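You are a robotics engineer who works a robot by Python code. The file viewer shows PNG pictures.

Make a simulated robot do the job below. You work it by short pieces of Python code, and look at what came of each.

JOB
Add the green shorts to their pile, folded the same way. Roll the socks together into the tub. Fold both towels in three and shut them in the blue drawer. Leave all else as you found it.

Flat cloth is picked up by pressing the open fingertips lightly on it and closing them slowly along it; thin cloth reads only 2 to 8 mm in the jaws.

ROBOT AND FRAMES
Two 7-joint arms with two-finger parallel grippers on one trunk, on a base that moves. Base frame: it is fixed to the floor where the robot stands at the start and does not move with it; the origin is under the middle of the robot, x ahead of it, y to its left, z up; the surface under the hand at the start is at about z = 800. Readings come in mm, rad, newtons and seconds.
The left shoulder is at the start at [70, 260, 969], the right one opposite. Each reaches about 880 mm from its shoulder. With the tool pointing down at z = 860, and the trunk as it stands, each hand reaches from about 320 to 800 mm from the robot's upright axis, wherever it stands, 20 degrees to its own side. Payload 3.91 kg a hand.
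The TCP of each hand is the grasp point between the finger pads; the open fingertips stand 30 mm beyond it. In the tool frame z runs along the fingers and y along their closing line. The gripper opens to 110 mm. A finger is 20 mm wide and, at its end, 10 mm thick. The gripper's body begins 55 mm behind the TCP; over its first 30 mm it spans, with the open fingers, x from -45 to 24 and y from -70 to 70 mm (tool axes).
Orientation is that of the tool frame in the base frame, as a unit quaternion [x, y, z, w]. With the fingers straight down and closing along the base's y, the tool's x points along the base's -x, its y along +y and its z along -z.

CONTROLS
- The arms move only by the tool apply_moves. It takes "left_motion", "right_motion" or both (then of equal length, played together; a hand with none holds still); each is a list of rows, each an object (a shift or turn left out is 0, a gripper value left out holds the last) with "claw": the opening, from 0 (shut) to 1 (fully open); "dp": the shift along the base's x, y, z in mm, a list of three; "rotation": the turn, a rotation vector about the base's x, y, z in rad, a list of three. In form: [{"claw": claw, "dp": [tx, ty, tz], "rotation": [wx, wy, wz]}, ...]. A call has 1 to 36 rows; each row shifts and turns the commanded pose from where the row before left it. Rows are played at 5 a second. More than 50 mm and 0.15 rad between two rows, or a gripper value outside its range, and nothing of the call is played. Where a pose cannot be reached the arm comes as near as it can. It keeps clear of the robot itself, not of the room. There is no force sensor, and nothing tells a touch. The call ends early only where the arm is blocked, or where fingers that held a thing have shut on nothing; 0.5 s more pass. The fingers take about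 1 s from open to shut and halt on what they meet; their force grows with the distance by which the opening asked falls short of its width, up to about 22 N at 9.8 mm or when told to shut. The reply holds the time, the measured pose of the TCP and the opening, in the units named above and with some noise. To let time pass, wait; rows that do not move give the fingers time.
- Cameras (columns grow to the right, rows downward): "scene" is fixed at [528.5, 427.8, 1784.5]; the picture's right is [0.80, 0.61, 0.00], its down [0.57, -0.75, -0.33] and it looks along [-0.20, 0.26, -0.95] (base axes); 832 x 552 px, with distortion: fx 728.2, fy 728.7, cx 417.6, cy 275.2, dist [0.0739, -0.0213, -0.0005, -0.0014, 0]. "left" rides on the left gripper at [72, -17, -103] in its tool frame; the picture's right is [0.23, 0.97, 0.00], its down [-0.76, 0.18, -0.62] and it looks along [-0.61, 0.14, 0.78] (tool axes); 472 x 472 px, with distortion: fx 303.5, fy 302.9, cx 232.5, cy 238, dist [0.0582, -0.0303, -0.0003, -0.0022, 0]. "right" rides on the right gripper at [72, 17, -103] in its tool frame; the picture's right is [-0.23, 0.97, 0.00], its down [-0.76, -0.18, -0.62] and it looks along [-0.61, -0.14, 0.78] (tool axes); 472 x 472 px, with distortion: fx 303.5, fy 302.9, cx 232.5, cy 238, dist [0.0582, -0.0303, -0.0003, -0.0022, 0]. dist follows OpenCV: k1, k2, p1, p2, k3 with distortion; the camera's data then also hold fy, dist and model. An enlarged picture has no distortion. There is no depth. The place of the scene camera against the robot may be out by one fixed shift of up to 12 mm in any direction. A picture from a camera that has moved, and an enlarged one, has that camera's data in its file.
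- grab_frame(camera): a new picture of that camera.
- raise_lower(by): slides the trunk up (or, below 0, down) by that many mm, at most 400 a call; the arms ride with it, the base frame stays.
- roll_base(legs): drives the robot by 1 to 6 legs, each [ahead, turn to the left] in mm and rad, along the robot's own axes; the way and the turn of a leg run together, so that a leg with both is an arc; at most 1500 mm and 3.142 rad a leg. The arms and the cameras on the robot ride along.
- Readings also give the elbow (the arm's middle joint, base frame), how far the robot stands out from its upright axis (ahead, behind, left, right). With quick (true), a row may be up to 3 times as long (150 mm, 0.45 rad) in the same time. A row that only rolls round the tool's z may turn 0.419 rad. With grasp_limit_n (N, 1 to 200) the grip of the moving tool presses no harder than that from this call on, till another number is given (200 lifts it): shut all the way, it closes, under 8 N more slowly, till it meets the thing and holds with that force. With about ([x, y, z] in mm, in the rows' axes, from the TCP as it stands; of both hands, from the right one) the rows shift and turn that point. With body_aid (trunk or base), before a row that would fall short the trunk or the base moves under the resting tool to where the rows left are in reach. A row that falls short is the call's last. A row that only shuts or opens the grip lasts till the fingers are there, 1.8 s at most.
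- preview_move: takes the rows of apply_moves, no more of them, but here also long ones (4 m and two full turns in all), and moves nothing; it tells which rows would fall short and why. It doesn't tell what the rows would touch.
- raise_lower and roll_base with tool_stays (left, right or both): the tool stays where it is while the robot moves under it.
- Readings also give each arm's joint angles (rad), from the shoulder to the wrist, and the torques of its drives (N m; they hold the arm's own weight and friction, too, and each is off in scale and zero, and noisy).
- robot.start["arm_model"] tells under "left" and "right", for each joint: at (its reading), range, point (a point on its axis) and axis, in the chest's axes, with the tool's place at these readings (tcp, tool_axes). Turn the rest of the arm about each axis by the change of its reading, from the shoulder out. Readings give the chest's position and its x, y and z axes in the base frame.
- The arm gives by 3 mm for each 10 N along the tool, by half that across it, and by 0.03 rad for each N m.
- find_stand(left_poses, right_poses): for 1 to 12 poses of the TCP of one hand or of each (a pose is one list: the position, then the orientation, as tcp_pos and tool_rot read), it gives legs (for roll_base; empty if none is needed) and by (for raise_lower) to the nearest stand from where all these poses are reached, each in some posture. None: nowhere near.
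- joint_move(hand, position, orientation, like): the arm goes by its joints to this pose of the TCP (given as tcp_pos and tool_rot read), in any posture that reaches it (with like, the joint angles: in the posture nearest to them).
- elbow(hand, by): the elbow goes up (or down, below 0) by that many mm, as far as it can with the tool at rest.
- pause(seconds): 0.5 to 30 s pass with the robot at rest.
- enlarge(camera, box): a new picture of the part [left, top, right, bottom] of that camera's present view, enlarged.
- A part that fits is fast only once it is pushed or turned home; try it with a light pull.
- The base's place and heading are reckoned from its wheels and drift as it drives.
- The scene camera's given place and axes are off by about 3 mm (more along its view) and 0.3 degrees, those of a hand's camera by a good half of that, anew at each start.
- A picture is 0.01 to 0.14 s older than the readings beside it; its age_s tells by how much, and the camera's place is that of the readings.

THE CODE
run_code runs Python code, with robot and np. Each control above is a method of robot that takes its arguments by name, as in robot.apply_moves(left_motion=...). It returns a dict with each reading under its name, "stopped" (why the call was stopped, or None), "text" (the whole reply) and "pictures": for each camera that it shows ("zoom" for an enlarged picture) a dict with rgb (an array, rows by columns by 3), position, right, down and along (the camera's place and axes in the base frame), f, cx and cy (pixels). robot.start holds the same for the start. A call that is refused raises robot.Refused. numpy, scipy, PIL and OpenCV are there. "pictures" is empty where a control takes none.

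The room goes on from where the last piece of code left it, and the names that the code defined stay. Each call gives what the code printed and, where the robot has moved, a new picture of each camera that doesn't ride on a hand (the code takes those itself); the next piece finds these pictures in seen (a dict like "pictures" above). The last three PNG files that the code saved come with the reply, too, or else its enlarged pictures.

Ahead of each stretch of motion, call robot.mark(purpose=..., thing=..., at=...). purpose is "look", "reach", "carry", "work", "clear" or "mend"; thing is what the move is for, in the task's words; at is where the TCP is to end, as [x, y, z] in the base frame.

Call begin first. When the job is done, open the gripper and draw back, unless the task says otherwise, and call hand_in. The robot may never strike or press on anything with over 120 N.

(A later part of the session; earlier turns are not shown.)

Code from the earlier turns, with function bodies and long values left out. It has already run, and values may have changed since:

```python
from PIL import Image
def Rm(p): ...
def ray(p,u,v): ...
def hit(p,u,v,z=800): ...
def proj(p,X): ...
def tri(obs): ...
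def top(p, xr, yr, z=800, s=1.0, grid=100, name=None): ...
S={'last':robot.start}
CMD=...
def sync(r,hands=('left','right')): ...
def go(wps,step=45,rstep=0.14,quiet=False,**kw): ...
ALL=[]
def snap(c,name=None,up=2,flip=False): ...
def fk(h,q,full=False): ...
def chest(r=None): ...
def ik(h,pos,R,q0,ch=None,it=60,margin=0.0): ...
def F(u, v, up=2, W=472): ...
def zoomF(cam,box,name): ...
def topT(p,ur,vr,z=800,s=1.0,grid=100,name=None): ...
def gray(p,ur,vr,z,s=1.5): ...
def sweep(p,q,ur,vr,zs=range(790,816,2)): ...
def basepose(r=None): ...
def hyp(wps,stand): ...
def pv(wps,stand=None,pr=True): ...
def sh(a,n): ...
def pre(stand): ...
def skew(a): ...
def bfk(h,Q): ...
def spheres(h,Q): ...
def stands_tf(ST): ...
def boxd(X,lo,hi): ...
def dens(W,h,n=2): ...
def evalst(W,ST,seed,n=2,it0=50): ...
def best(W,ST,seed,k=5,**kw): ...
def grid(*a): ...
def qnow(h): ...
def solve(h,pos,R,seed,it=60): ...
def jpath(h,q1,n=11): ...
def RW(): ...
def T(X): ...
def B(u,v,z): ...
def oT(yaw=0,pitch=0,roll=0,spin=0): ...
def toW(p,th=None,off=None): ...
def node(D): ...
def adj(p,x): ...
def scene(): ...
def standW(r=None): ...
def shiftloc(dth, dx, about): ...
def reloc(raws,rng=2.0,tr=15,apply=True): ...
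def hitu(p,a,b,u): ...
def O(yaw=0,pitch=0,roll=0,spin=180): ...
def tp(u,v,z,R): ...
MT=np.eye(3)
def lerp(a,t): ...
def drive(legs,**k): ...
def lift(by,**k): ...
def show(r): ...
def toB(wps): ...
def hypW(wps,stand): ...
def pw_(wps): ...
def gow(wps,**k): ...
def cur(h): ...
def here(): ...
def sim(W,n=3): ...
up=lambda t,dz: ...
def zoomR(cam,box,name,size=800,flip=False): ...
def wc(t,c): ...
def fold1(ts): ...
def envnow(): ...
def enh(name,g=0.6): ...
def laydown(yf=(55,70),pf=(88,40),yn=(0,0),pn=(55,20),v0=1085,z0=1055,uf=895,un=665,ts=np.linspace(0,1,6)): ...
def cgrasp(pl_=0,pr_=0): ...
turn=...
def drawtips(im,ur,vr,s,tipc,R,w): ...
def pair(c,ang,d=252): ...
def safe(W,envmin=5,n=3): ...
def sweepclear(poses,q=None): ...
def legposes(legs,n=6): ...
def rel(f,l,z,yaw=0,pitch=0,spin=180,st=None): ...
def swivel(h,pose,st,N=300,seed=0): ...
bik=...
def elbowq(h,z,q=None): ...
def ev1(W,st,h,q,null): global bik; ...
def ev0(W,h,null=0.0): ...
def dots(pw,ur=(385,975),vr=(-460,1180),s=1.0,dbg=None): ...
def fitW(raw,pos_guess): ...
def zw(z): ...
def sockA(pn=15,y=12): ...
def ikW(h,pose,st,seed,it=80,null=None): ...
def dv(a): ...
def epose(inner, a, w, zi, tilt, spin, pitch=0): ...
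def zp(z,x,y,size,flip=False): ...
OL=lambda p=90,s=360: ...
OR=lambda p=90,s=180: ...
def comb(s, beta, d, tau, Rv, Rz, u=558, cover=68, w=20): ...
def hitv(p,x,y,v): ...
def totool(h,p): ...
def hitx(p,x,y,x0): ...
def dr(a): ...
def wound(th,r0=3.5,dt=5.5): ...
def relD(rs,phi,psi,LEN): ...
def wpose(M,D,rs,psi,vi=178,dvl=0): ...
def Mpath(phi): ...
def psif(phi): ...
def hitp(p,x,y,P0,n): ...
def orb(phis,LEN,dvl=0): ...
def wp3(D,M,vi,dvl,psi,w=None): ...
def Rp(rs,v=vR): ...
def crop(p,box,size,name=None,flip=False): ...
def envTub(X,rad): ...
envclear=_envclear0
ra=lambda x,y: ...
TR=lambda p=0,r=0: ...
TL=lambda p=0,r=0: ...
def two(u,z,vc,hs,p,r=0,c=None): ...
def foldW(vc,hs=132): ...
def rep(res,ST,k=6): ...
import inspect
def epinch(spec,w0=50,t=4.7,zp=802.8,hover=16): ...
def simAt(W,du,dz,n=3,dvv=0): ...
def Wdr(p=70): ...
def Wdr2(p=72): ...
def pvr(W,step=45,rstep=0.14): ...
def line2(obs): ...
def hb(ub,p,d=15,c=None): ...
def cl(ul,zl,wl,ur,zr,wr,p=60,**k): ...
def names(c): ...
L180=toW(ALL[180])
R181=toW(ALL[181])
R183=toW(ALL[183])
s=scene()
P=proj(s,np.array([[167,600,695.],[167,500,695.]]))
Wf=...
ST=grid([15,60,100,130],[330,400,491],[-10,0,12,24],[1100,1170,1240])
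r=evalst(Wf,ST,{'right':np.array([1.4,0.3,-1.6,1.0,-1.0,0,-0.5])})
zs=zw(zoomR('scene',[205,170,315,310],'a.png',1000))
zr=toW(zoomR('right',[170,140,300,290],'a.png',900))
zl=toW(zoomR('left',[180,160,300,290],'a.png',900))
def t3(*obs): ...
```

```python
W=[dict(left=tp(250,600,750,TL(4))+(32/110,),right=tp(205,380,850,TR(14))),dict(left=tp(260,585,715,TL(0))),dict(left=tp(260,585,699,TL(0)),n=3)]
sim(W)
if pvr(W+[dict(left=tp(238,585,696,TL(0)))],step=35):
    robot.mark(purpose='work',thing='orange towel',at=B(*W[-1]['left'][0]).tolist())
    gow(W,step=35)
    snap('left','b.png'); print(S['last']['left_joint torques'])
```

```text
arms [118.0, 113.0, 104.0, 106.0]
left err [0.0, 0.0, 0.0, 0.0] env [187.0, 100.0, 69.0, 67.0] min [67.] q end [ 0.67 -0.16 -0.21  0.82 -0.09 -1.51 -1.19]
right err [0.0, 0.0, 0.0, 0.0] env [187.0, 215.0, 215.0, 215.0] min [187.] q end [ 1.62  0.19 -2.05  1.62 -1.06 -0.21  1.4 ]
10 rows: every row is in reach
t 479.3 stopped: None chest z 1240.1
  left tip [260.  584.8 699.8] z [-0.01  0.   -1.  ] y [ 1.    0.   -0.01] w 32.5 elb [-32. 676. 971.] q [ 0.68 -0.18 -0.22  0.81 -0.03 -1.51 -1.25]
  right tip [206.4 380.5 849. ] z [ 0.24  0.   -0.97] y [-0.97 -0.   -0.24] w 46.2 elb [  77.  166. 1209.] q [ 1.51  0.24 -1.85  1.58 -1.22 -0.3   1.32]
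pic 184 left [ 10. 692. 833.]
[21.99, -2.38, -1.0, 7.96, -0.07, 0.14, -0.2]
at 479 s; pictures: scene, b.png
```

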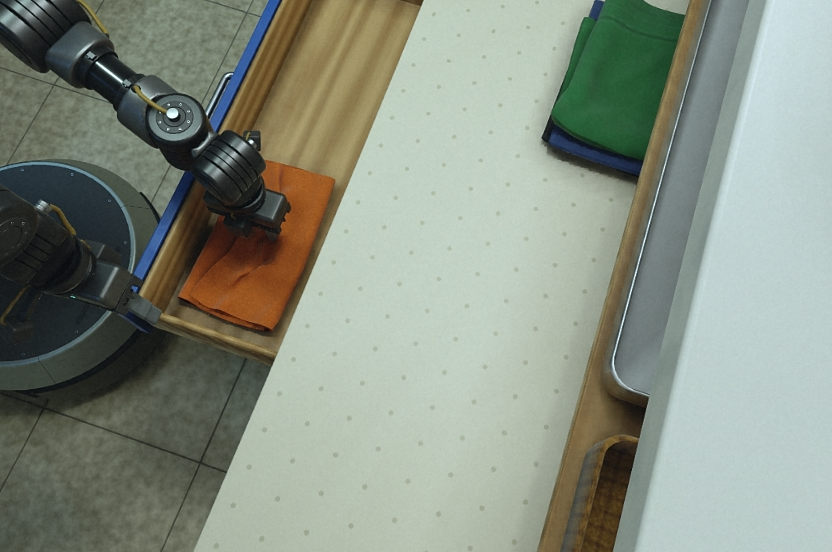

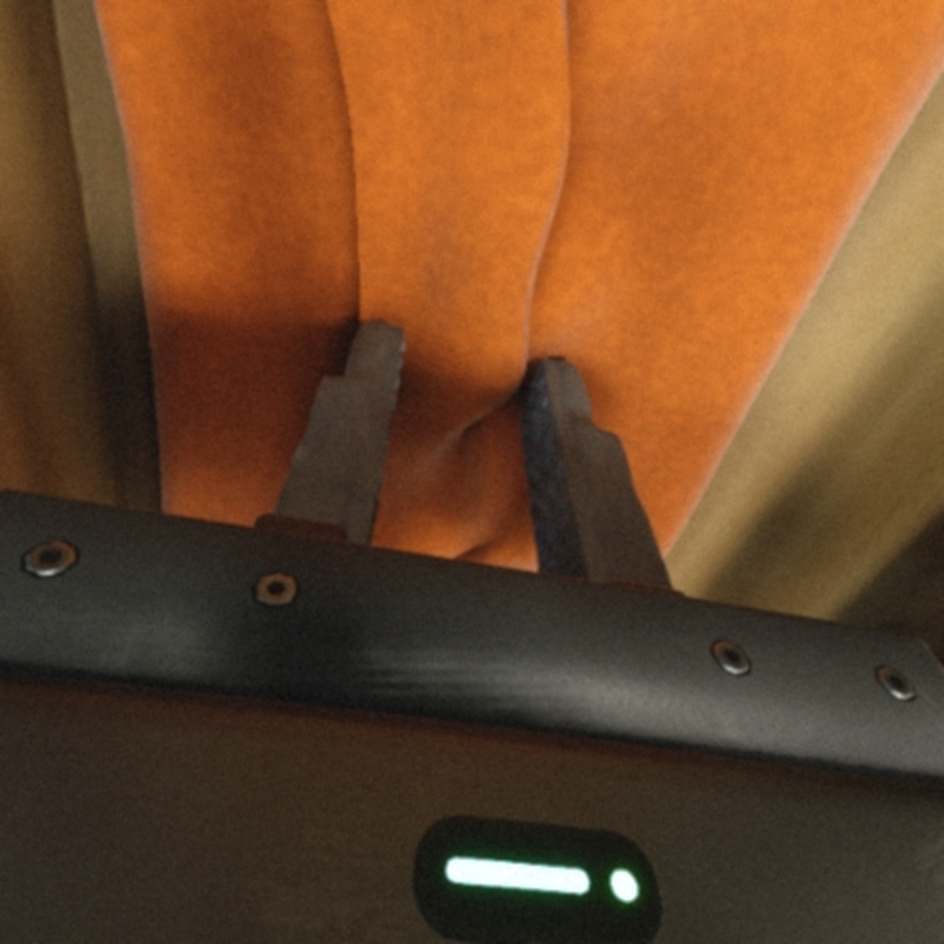

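```python
zc=699
for k in range(3):
    zc-=5 if k==0 else 3
    gow([dict(left=tp(260,585,zc,TL(0)))],quiet=True)
    zm=S['last']['left_tcp_pos'][2]-30;print(zc,round(zm,1))
    if zm-zc>2.6: break
if zm-zc>2.0:
    gow([dict(left=tp(240,585,zc,TL(0))+(72/110,),n=7)])
snap('left','b.png')
```

```text
694 694.7
691 692.2
688 690.1
t 482.8 stopped: None chest z 1240.1
  left tip [240.9 584.8 689.7] z [-0.   -0.01 -1.  ] y [ 1.  0. -0.] w 72.0 elb [-53. 679. 952.] q [ 0.61 -0.17 -0.23  0.91 -0.03 -1.53 -1.24]
  right tip [206.  380.7 849.3] z [ 0.24  0.   -0.97] y [-0.97 -0.   -0.24] w 46.2 elb [  77.  166. 1209.] q [ 1.51  0.24 -1.85  1.58 -1.22 -0.3   1.32]
pic 185 left [ -9. 687. 823.]
at 483 s; pictures: scene, b.png
```

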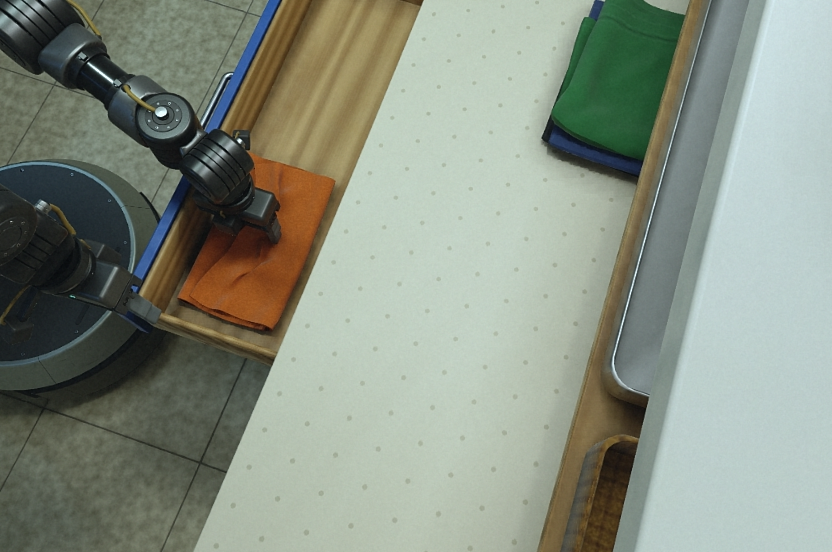

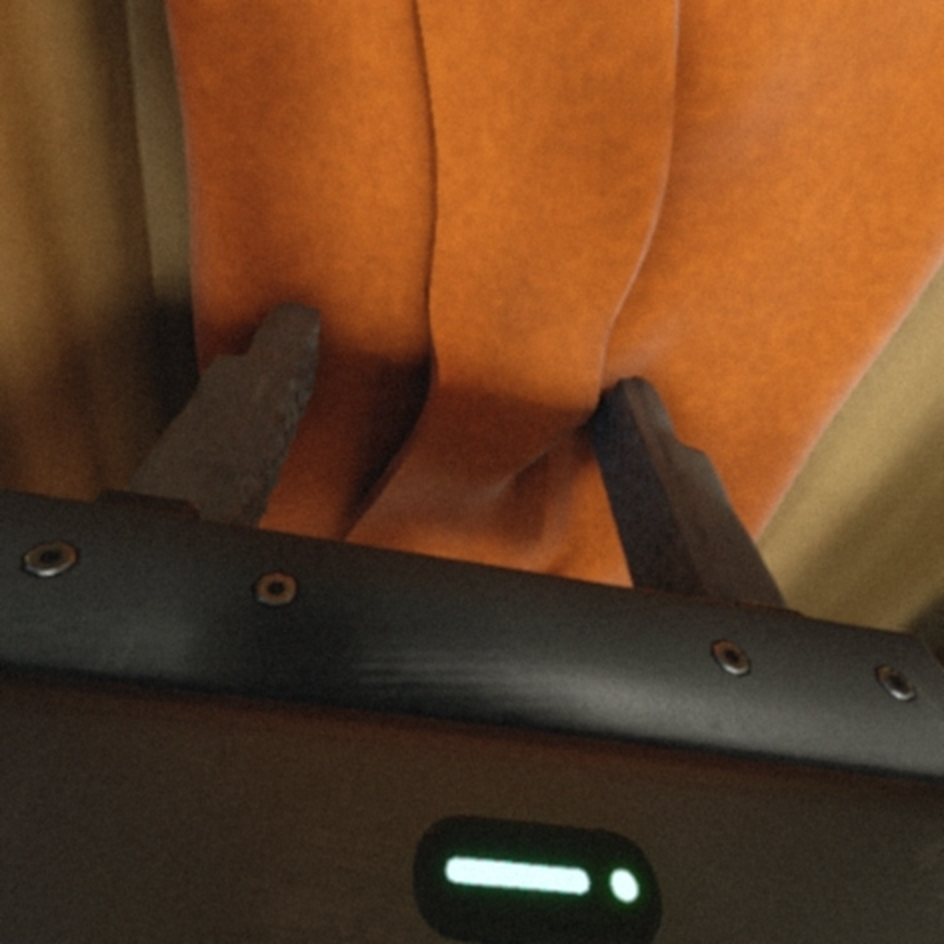

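```python
robot.mark(purpose='mend',thing='orange towel',at=B(245,580,713).tolist())
W=[dict(left=tp(250,584,716,TL(0))+(62/110,),n=2),dict(left=tp(265,580,716,TL(2))+(28/110,),n=3),dict(left=tp(265,580,696,TL(3)),n=2),dict(left=tp(265,580,683,TL(3)),n=3)]
gow(W,step=20); snap('left','a.png')
if S['ok']: gow([dict(left=tp(247,580,683,TL(1.5))+(64/110,),n=7)])
snap('left','b.png')
```

```text
t 485.2 stopped: None chest z 1240.2
  left tip [265.6 579.5 688.9] z [ 0.05 -0.   -1.  ] y [1.   0.   0.05] w 28.3 elb [-34. 675. 970.] q [ 0.68 -0.18 -0.24  0.78 -0.04 -1.42 -1.22]
  right tip [204.8 380.7 850. ] z [ 0.24  0.   -0.97] y [-0.97 -0.   -0.24] w 46.2 elb [  77.  166. 1209.] q [ 1.51  0.24 -1.85  1.58 -1.22 -0.3   1.32]
pic 186 left [ 10. 687. 821.]
t 487.0 stopped: None chest z 1240.1
  left tip [249.9 579.4 688.5] z [ 0.03 -0.   -1.  ] y [1.   0.   0.03] w 62.2 elb [-48. 678. 956.] q [ 0.62 -0.17 -0.25  0.87 -0.04 -1.48 -1.21]
  right tip [205.2 380.6 849.4] z [ 0.24  0.   -0.97] y [-0.97 -0.   -0.24] w 46.2 elb [  77.  165. 1209.] q [ 1.51  0.24 -1.85  1.59 -1.22 -0.3   1.32]
pic 187 left [ -2. 683. 821.]
at 487 s; pictures: scene, a.png, b.png
```

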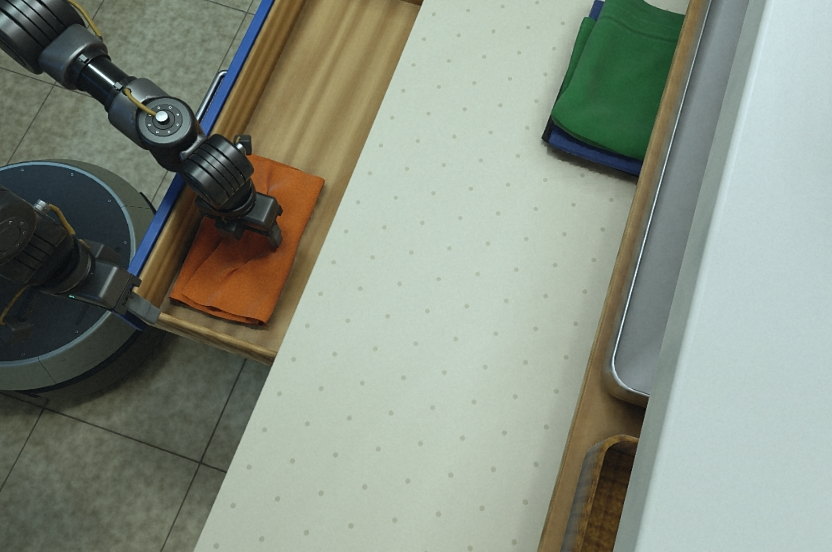

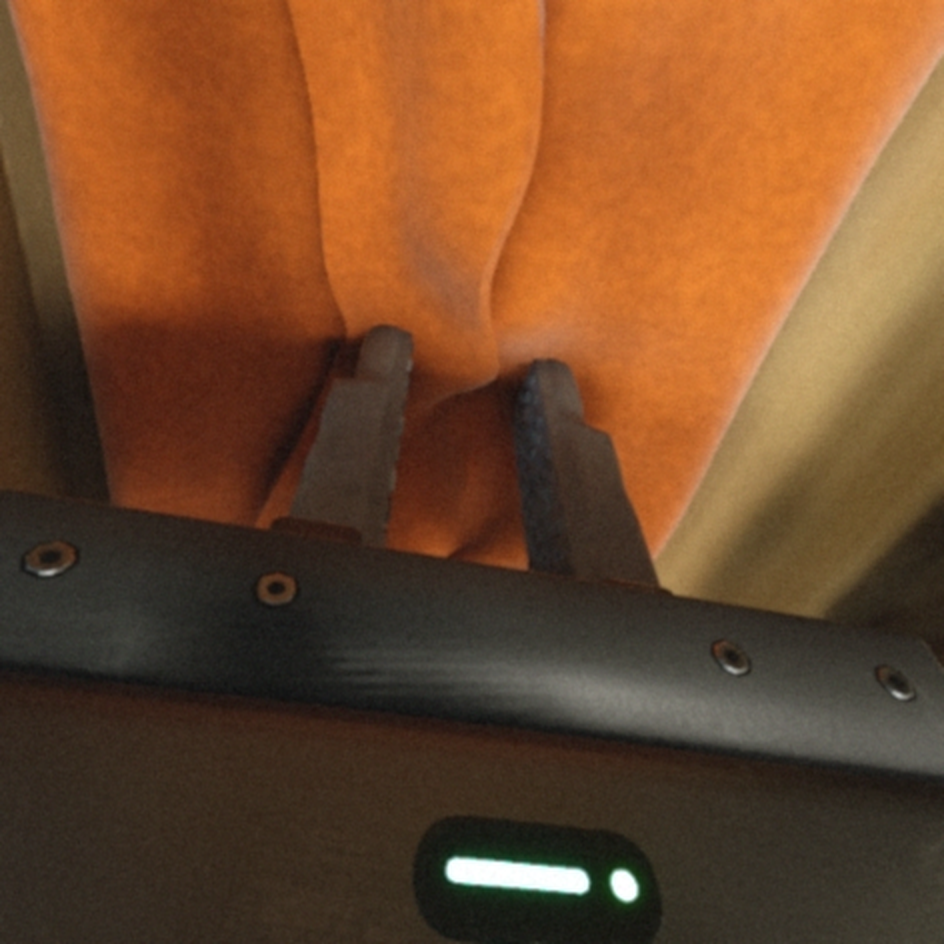

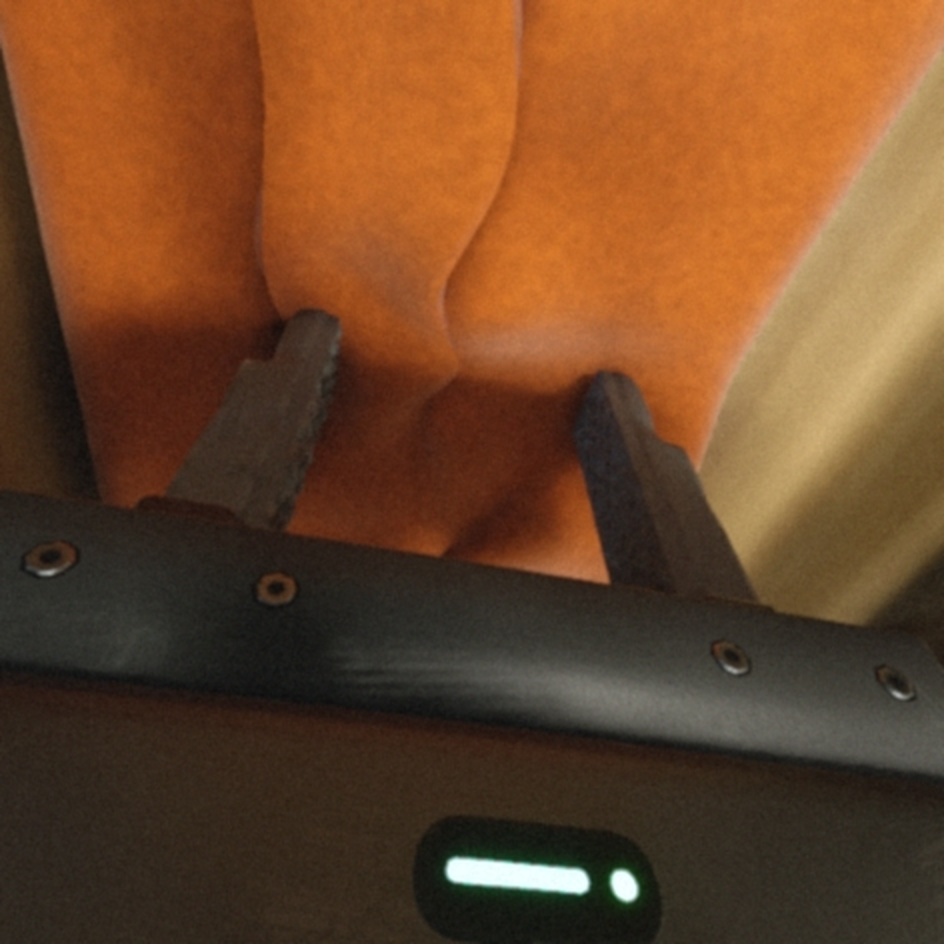

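```python
W=[dict(left=tp(250,580,715,TL(2)),n=2),dict(left=tp(225,640,880,TL(10))+(.45,))]
if pvr(W):
    robot.mark(purpose='clear',thing='orange towel',at=B(*W[-1]['left'][0]).tolist())
    gow(W)
s=scene(); top(s,(80,420),(380,780),690,2.4,grid=50,name='a.png')
p=toW(ALL[156])
for x,y in((0,150),(0,50),(100,15),(0,270)):
    r_=ray(p,x/2,y/2);o=p['position'];print((x,y),[(o+r_*(u-o[0])/r_[0]).round().tolist() for u in (150,100,50,-20)])
Image.fromarray(ALL[156]['rgb']).resize((944,944)).save('b.png')
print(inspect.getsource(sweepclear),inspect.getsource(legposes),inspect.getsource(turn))
```

```text
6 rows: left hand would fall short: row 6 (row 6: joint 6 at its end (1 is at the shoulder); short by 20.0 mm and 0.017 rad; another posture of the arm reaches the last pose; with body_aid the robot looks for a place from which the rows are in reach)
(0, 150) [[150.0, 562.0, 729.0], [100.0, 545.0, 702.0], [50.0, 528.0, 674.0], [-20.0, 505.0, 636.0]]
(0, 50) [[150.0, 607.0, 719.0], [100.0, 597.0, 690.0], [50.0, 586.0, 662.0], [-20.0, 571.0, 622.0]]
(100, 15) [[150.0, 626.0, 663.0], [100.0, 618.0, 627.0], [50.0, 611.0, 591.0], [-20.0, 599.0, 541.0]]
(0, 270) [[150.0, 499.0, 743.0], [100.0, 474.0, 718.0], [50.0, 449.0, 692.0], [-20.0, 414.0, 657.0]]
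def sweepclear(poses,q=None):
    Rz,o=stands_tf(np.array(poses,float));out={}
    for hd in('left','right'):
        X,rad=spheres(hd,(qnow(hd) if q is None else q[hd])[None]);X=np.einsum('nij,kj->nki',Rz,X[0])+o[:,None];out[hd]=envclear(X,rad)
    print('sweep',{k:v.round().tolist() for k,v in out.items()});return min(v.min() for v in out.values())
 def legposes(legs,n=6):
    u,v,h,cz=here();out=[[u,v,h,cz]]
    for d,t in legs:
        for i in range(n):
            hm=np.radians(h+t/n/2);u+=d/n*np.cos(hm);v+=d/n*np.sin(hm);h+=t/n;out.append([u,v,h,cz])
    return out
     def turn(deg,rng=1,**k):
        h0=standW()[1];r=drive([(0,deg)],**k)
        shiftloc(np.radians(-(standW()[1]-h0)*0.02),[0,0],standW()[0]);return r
at 487 s; pictures: scene, a.png, b.png
```

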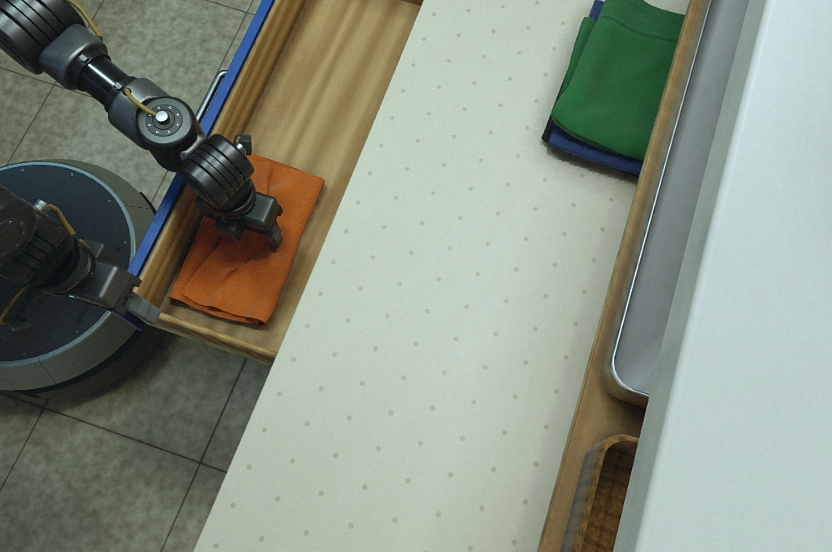

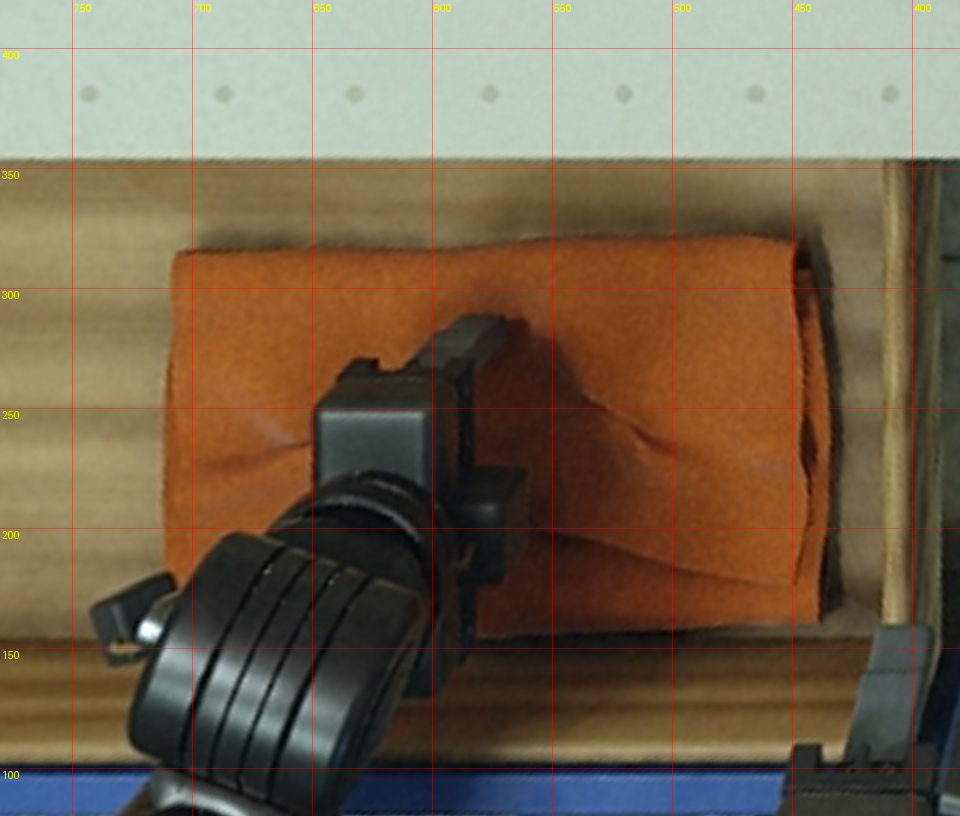

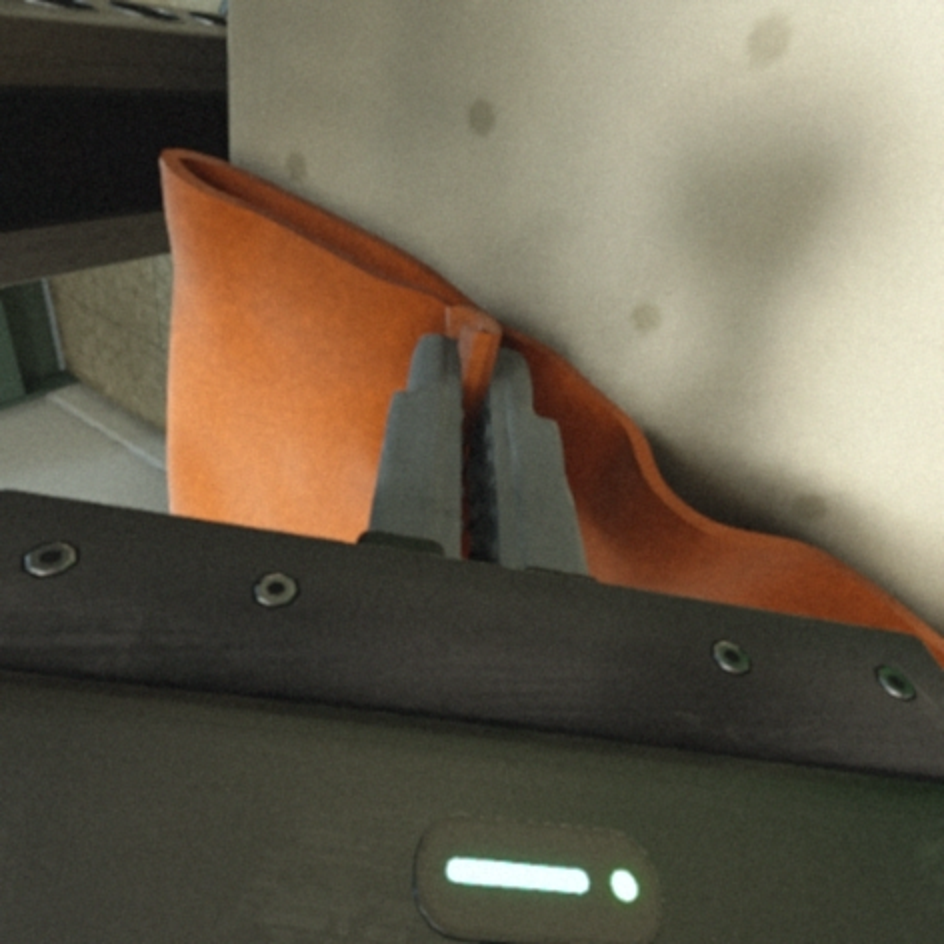

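```python
for v in (600,640,680): print(hitv(s,131,25,v).round())
for v in (300,340,380): print(hitv(s,22,222,v).round())
W=[dict(left=tp(250,580,715,TL(2)),n=2),dict(left=tp(255,620,800,TL(12))+(.5,)),dict(left=tp(250,690,885,TL(28))+(.45,))]
if pvr(W):
    robot.mark(purpose='clear',thing='orange towel',at=B(*W[-1]['left'][0]).tolist())
    gow(W)
s=scene(); top(s,(80,420),(380,780),690,2.4,grid=50,name='a.png')
```

```text
[ 213.  600. 1164.]
[ 166.  640. 1095.]
[ 118.  680. 1026.]
[ 456.  300. 1515.]
[ 329.  340. 1329.]
[ 201.  380. 1142.]
8 rows: every row is in reach
t 489.3 stopped: None chest z 1239.6
  left tip [250.  690.1 885.6] z [ 0.47 -0.   -0.88] y [0.88 0.   0.47] w 51.2 elb [-106.  746.  907.] q [ 0.42  0.   -0.15  1.85 -0.08 -1.78 -1.34]
  right tip [206.  380.3 849. ] z [ 0.24  0.   -0.97] y [-0.97 -0.   -0.24] w 46.2 elb [  77.  165. 1209.] q [ 1.51  0.24 -1.85  1.59 -1.22 -0.3   1.32]
at 489 s; pictures: scene, a.png
```

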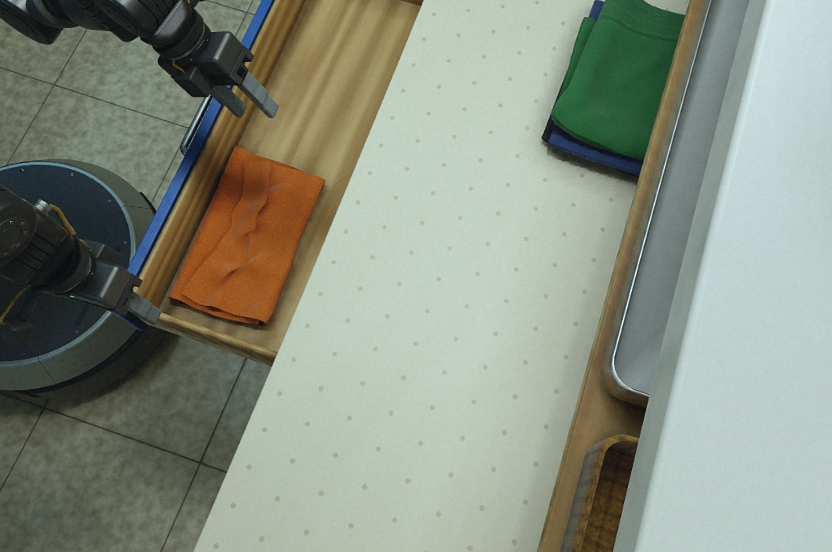

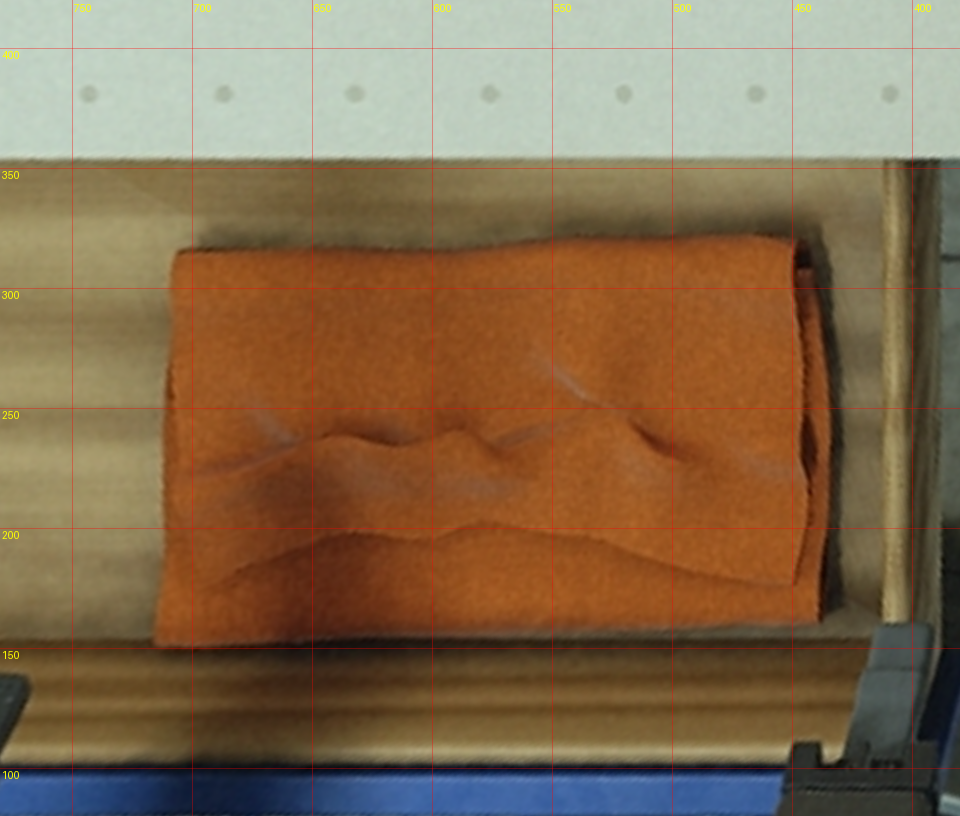

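```python
q,ez=elbowq('left',1260);print(q.round(2),ez)
legs=[(250,0),(140,25)]
P=legposes(legs,5);print(np.round(P[-1]));sweepclear(P,dict(left=q,right=qnow('right')))
# earlier pictures that show the grey towel
c=[]
for i,p in enumerate(ALL):
    if p['cam']=='right' and i>120:
        w=toW(p);uv=proj(w,np.array([[850,-200,810.]]))[0];d=(np.array([850,-200,810])-w['position'])
        if d@w['along']>0 and 0<uv[0]<472 and 0<uv[1]<472: c.append((i,int(np.linalg.norm(d)),uv.round().tolist()))
print(c)
```

```text
[ 0.71  0.31 -0.94  1.73  1.43 -1.93 -2.06] 973.5947476240148
[  25.  515.   24. 1240.]
sweep {'left': [229.0, 203.0, 181.0, 157.0, 146.0, 145.0, 145.0, 145.0, 145.0, 145.0, 145.0], 'right': [213.0, 181.0, 157.0, 146.0, 132.0, 127.0, 127.0, 127.0, 127.0, 127.0, 89.0]}
[(134, 372, [446.0, 14.0])]
at 489 s; pictures: none, as the robot has not moved
```

```python
def ikq(h,pose,seed,st=None):
    Rz,o=stands_tf(np.array([here() if st is None else st],float));pt=(Rz[0].T@(MT@pose[0]-o[0]))[None];Rt=(Rz[0].T@(MT@pose[1].as_matrix()))[None]
    Q,e=bik(h,np.array([seed],float),pt,Rt,60);return Q[0],e[0]
def jpath(h,q1,n=11):
    q0=qnow(h);Q=q0+np.linspace(0,1,n)[:,None]*(q1-q0);Rz,o=stands_tf(np.array([here()],float))
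    X,rad=spheres(h,Q);X=X@Rz[0].T+o[0];oh='right' if h=='left' else 'left';Y,_=spheres(oh,qnow(oh)[None]);Y=Y@Rz[0].T+o[0]
    print('tip',X[:,-1].round().tolist());print('lowest',(X[:,:,2]-rad).min(1).round(),'env',envclear(X,rad).round(),'other',(np.linalg.norm(X[:,:,None]-Y[:,None],axis=-1)-rad[:,None]-rad).min((1,2)).round())
tgt=tp(110,800,915,TL(12))
q1,e=ikq('left',tgt,[1.74,0.3,-2.1,2.2,-1.1,-0.3,1.8]);print(q1.round(2),e);jpath('left',q1)
import PIL
zz=ALL[134];Image.fromarray(zz['rgb']).resize((944,944)).save('a.png')
```

```text
[ 1.84  0.83 -2.12  2.18 -1.13 -0.25  1.31] 8.709815284940921e-09
tip [[242.0, 686.0, 901.0], [290.0, 641.0, 991.0], [306.0, 585.0, 1064.0], [297.0, 531.0, 1108.0], [275.0, 490.0, 1117.0], [248.0, 474.0, 1097.0], [225.0, 490.0, 1056.0], [205.0, 538.0, 1010.0], [183.0, 613.0, 970.0], [152.0, 705.0, 943.0], [106.0, 800.0, 933.0]]
lowest [ 832.  861.  896.  935.  979. 1024. 1022.  992.  952.  925.  915.] env [229. 272. 306. 333. 346. 345. 336. 330. 327. 317. 325.] other [194. 156. 121.  85.  54.  39.  52.  89. 149. 229. 318.]
at 489 s; pictures: a.png
```

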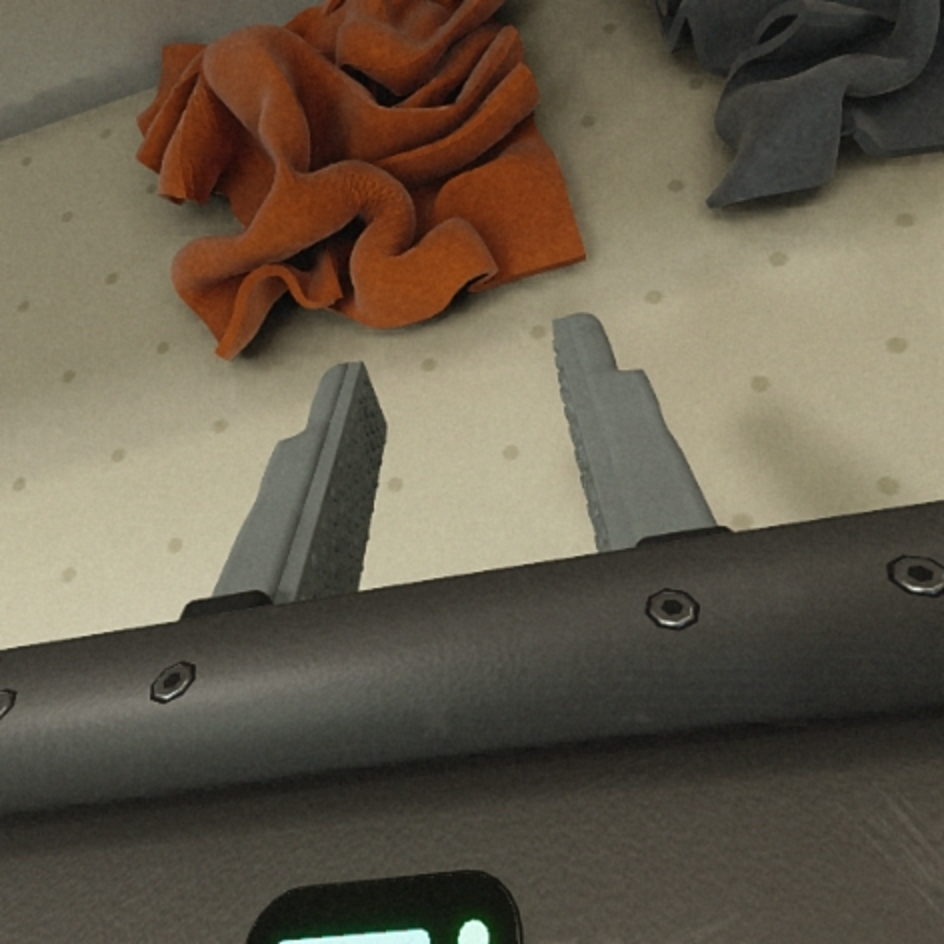

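```python
def jmove(h,pose,like):
    w=toB([{h:pose}])[0][h]
    try:
        r=robot.joint_move(hand=h,position=np.array(w[0]).tolist(),orientation=w[1].as_quat().tolist(),like=[float(a) for a in like])
    except robot.Refused as e:
        print('REFUSED',e);return None
    c=CMD[h][2];sync(r,[h]);CMD[h][2]=c;show(r);return r
robot.mark(purpose='clear',thing='blue drawer',at=B(*tgt[0]).tolist())
r=jmove('left',tgt,q1)
```

```text
t 493.0 stopped: None chest z 1237.4
  left tip [110.  800.2 914.9] z [ 0.21 -0.   -0.98] y [0.98 0.   0.21] w 51.2 elb [ -13. 1006. 1301.] q [ 1.86  0.81 -2.14  2.19 -1.11 -0.24  1.31]
  right tip [205.9 380.6 849. ] z [ 0.24  0.   -0.97] y [-0.97 -0.   -0.24] w 46.2 elb [  77.  165. 1208.] q [ 1.51  0.24 -1.84  1.59 -1.22 -0.3   1.32]
at 493 s; pictures: scene
```

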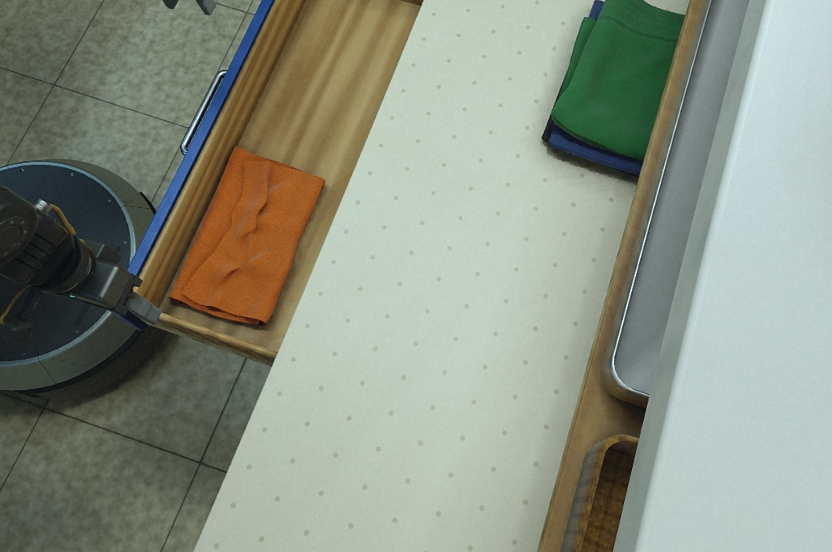

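```python
for yaw in (-10,-25,-40):
    Wf=[dict(right=tp(700,-50,900,O(yaw,40))),dict(right=tp(815,-135,806,O(yaw,40))),dict(right=tp(740,130,855,O(yaw,30))),dict(right=tp(650,250,880,O(-30,15)))]
    ST=grid([25],[490,515],[12,18,24,30],[1238])
    r=evalst(Wf,ST,{'right':np.array([1.4,0.3,-1.6,1.0,-1.0,0,-0.5])})
    print('yaw',yaw)
    for i in range(len(ST)): print('  ',ST[i],r['right']['err'][i].round(),r['right']['Q'][:,i,3].min().round(2),r['right']['mar'][i].round(2),r['right']['env'][i].round(),r['right']['Q'][2,i].round(2))
```

```text
yaw -10
   [  25.  490.   12. 1238.] 185.0 0.03 0.0 -58.0 [ 1.11  0.79 -2.14  0.18 -0.12  0.48 -0.95]
   [  25.  490.   18. 1238.] 0.0 0.47 0.11 49.0 [ 1.03  1.06 -1.69  0.47 -0.31  0.28 -1.3 ]
   [  25.  490.   24. 1238.] 0.0 0.62 0.08 48.0 [ 0.94  1.24 -1.75  0.62 -0.17  0.25 -1.14]
   [  25.  490.   30. 1238.] 0.0 0.68 0.06 48.0 [ 0.84  1.36 -1.94  0.68  0.05  0.26 -0.88]
   [  25.  515.   12. 1238.] 181.0 0.03 0.0 -58.0 [ 1.05  0.77 -2.12  0.03 -0.08  0.58 -0.94]
   [  25.  515.   18. 1238.] 207.0 0.03 0.0 -58.0 [ 0.97  0.91 -2.06  0.09 -0.03  0.57 -0.9 ]
   [  25.  515.   24. 1238.] 0.0 0.34 0.09 51.0 [ 0.88  1.14 -1.78  0.34 -0.12  0.44 -1.09]
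   [  25.  515.   30. 1238.] 0.0 0.41 0.09 51.0 [ 0.7   1.27 -1.94  0.41  0.17  0.42 -0.74]
yaw -25
   [  25.  490.   12. 1238.] 0.0 0.32 0.14 37.0 [ 1.14  0.82 -1.71  0.32 -0.45  0.1  -1.18]
   [  25.  490.   18. 1238.] 0.0 0.6 0.13 35.0 [ 1.07  1.07 -1.66  0.6  -0.41 -0.01 -1.11]
   [  25.  490.   24. 1238.] 0.0 0.73 0.1 34.0 [ 0.99  1.24 -1.71  0.73 -0.34 -0.01 -0.98]
   [  25.  490.   30. 1238.] 0.0 0.8 0.06 34.0 [ 0.92  1.37 -1.84  0.8  -0.2   0.02 -0.81]
   [  25.  515.   12. 1238.] 180.0 0.03 0.0 -58.0 [ 1.11  0.73 -2.24  0.1  -0.22  0.4  -0.7 ]
   [  25.  515.   18. 1238.] 0.0 0.35 0.11 39.0 [ 1.06  0.98 -1.71  0.35 -0.39  0.17 -1.13]
   [  25.  515.   24. 1238.] 0.0 0.56 0.09 38.0 [ 0.97  1.19 -1.73  0.56 -0.31  0.12 -0.99]
   [  25.  515.   30. 1238.] 0.0 0.65 0.07 38.0 [ 0.88  1.33 -1.88  0.65 -0.15  0.14 -0.77]
yaw -40
   [  25.  490.   12. 1238.] 4.0 0.24 0.16 15.0 [ 1.19  0.7  -2.03  0.24 -0.51  0.08 -0.72]
   [  25.  490.   18. 1238.] 0.0 0.53 0.12 12.0 [ 1.13  0.98 -1.7   0.53 -0.54 -0.16 -0.88]
   [  25.  490.   24. 1238.] 0.0 0.69 0.11 10.0 [ 1.04  1.17 -1.68  0.69 -0.51 -0.18 -0.8 ]
   [  25.  490.   30. 1238.] 0.0 0.78 0.07 10.0 [ 0.96  1.32 -1.75  0.78 -0.43 -0.14 -0.67]
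   [  25.  515.   12. 1238.] 180.0 0.03 0.0 -58.0 [ 1.14  0.65 -2.    0.03 -0.49  0.21 -0.78]
   [  25.  515.   18. 1238.] 1.0 0.19 0.07 13.0 [ 1.1   0.86 -1.81  0.19 -0.5   0.09 -0.88]
   [  25.  515.   24. 1238.] 0.0 0.52 0.1 13.0 [ 1.02  1.13 -1.69  0.52 -0.48 -0.06 -0.84]
   [  25.  515.   30. 1238.] 0.0 0.64 0.07 13.0 [ 0.93  1.29 -1.78  0.64 -0.39 -0.03 -0.67]
at 493 s; pictures: none, as the robot has not moved
```

```python
legs=[(330,0),(60,21.3)]
P=legposes(legs,4);print(np.round(P[-1]))
if sweepclear(P)>30:
    robot.mark(purpose='reach',thing='grey towel',at=B(795,-118,835).tolist())
    h0=standW()[1];r=drive(legs)
    shiftloc(np.radians(-(standW()[1]-h0)*0.02),[0,0],standW()[0])
    a=snap('right','b.png');b=snap('left','c.png');reloc([a,b])
```

```text
[  27.  496.   20. 1237.]
sweep {'left': [325.0, 269.0, 228.0, 210.0, 195.0, 195.0, 197.0, 201.0, 208.0], 'right': [213.0, 164.0, 144.0, 127.0, 127.0, 127.0, 127.0, 123.0, 95.0]}
t 497.1 stopped: None chest z 1237.5
  left tip [357.3 958.1 915.8] z [ 0.19  0.07 -0.98] y [0.91 0.36 0.21] w 51.2 elb [ 168. 1105. 1301.] q [ 1.86  0.81 -2.14  2.19 -1.11 -0.24  1.31]
  right tip [599.8 603.  849.4] z [ 0.22  0.09 -0.97] y [-0.9  -0.35 -0.24] w 46.2 elb [ 559.  356. 1208.] q [ 1.51  0.24 -1.84  1.59 -1.22 -0.3   1.32]
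  stand (odometry) [ 31. 500.] 20.9 [600.0, 280.0, 600.0, 390.0]
pic 188 right [374. 664. 974.]
pic 189 left [ -55. 1042. 1042.]
reloc dots 39 / 39 dth -0.65 shift [-2.5  4.3] rms 1.61
  stand [ 29. 505.] 19.9
at 497 s; pictures: scene, b.png, c.png
```

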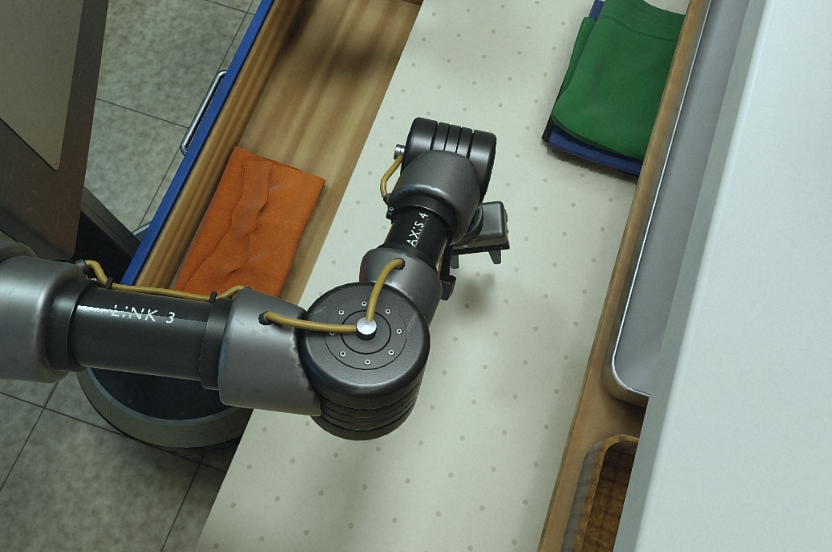

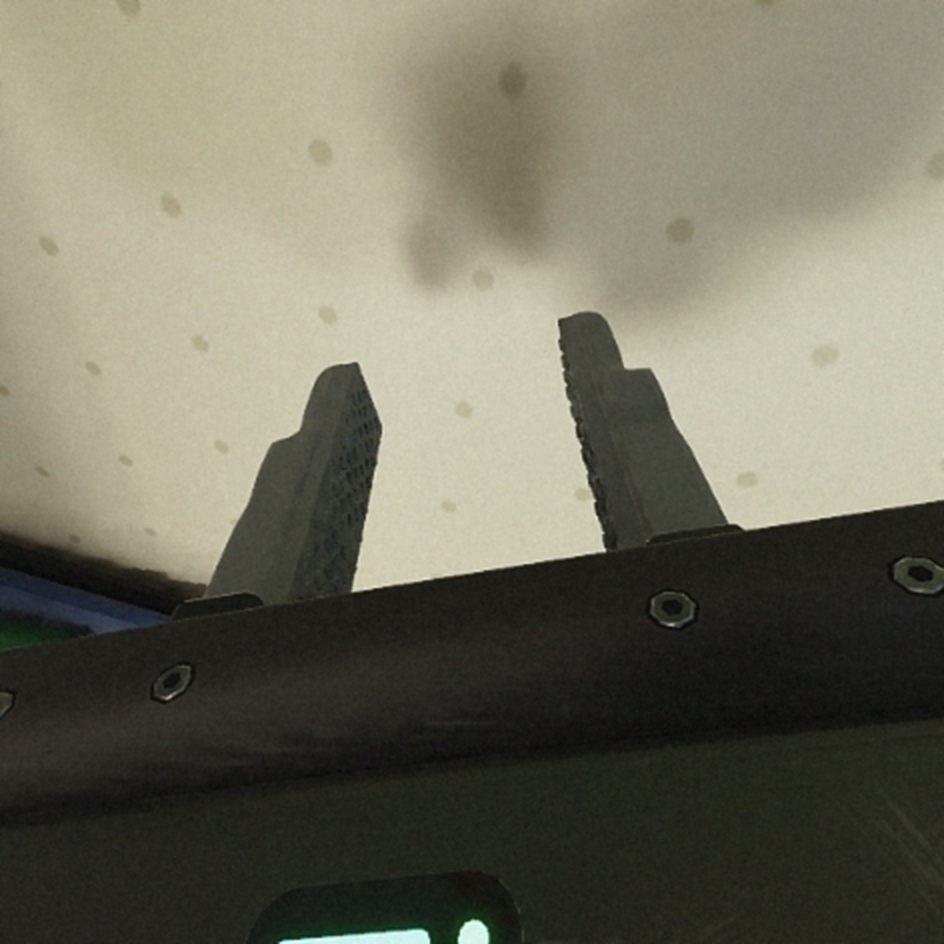

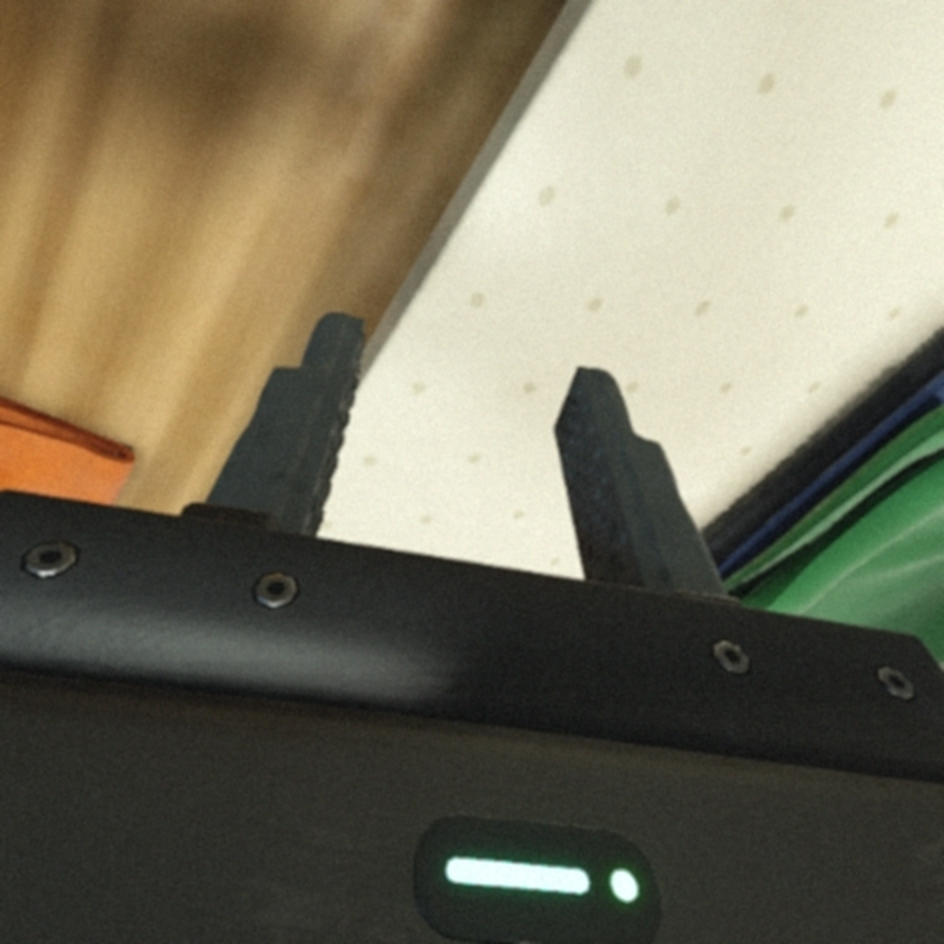

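```python
W1=[dict(right=tp(625,300,885,O(0,22,0,140))),dict(right=tp(665,0,905,O(-22,42))+(.5,))]
W2=[dict(right=tp(745,-85,862,O(-22,42)))]
W3=[dict(right=tp(815,-135,806,O(-22,42)))]
if safe(W1+W2+W3) and pvr(W1+W2+W3):
    gow(W1);a=snap('right','a.png');gow(W2);b=snap('right','b.png')
```

```text
arms [314.0, 360.0, 360.0, 360.0, 360.0]
right err [0.0, 0.0, 0.0, 0.0, 0.0] env [94.0, 115.0, 100.0, 101.0, 62.0] min [62.] q end [ 1.07  1.14 -1.84  0.65 -0.26  0.06 -1.  ]
None every row is in reach
20 rows: every row is in reach
t 500.5 stopped: None chest z 1237.5
  left tip [363.8 957.1 915.1] z [ 0.2   0.07 -0.98] y [0.92 0.34 0.21] w 51.2 elb [ 177. 1106. 1301.] q [ 1.86  0.81 -2.14  2.19 -1.11 -0.24  1.31]
  right tip [6.646e+02 6.000e-01 9.052e+02] z [ 0.62 -0.25 -0.74] y [-0.37 -0.93 -0.  ] w 55.2 elb [ 309.  -73. 1225.] q [ 1.57  1.65 -1.97  1.9  -0.67 -0.7  -0.83]
pic 190 right [ 586.  194. 1052.]
t 501.7 stopped: None chest z 1237.5
  left tip [363.2 956.5 915.7] z [ 0.2   0.07 -0.98] y [0.92 0.34 0.21] w 51.2 elb [ 177. 1106. 1301.] q [ 1.86  0.81 -2.14  2.19 -1.11 -0.24  1.31]
  right tip [744.6 -84.9 863. ] z [ 0.62 -0.25 -0.74] y [-0.38 -0.93 -0.  ] w 55.2 elb [ 367.  -47. 1215.] q [ 1.43  1.47 -2.02  1.37 -0.39 -0.34 -0.98]
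pic 191 right [ 690.  139. 1010.]
at 502 s; pictures: scene, a.png, b.png
```

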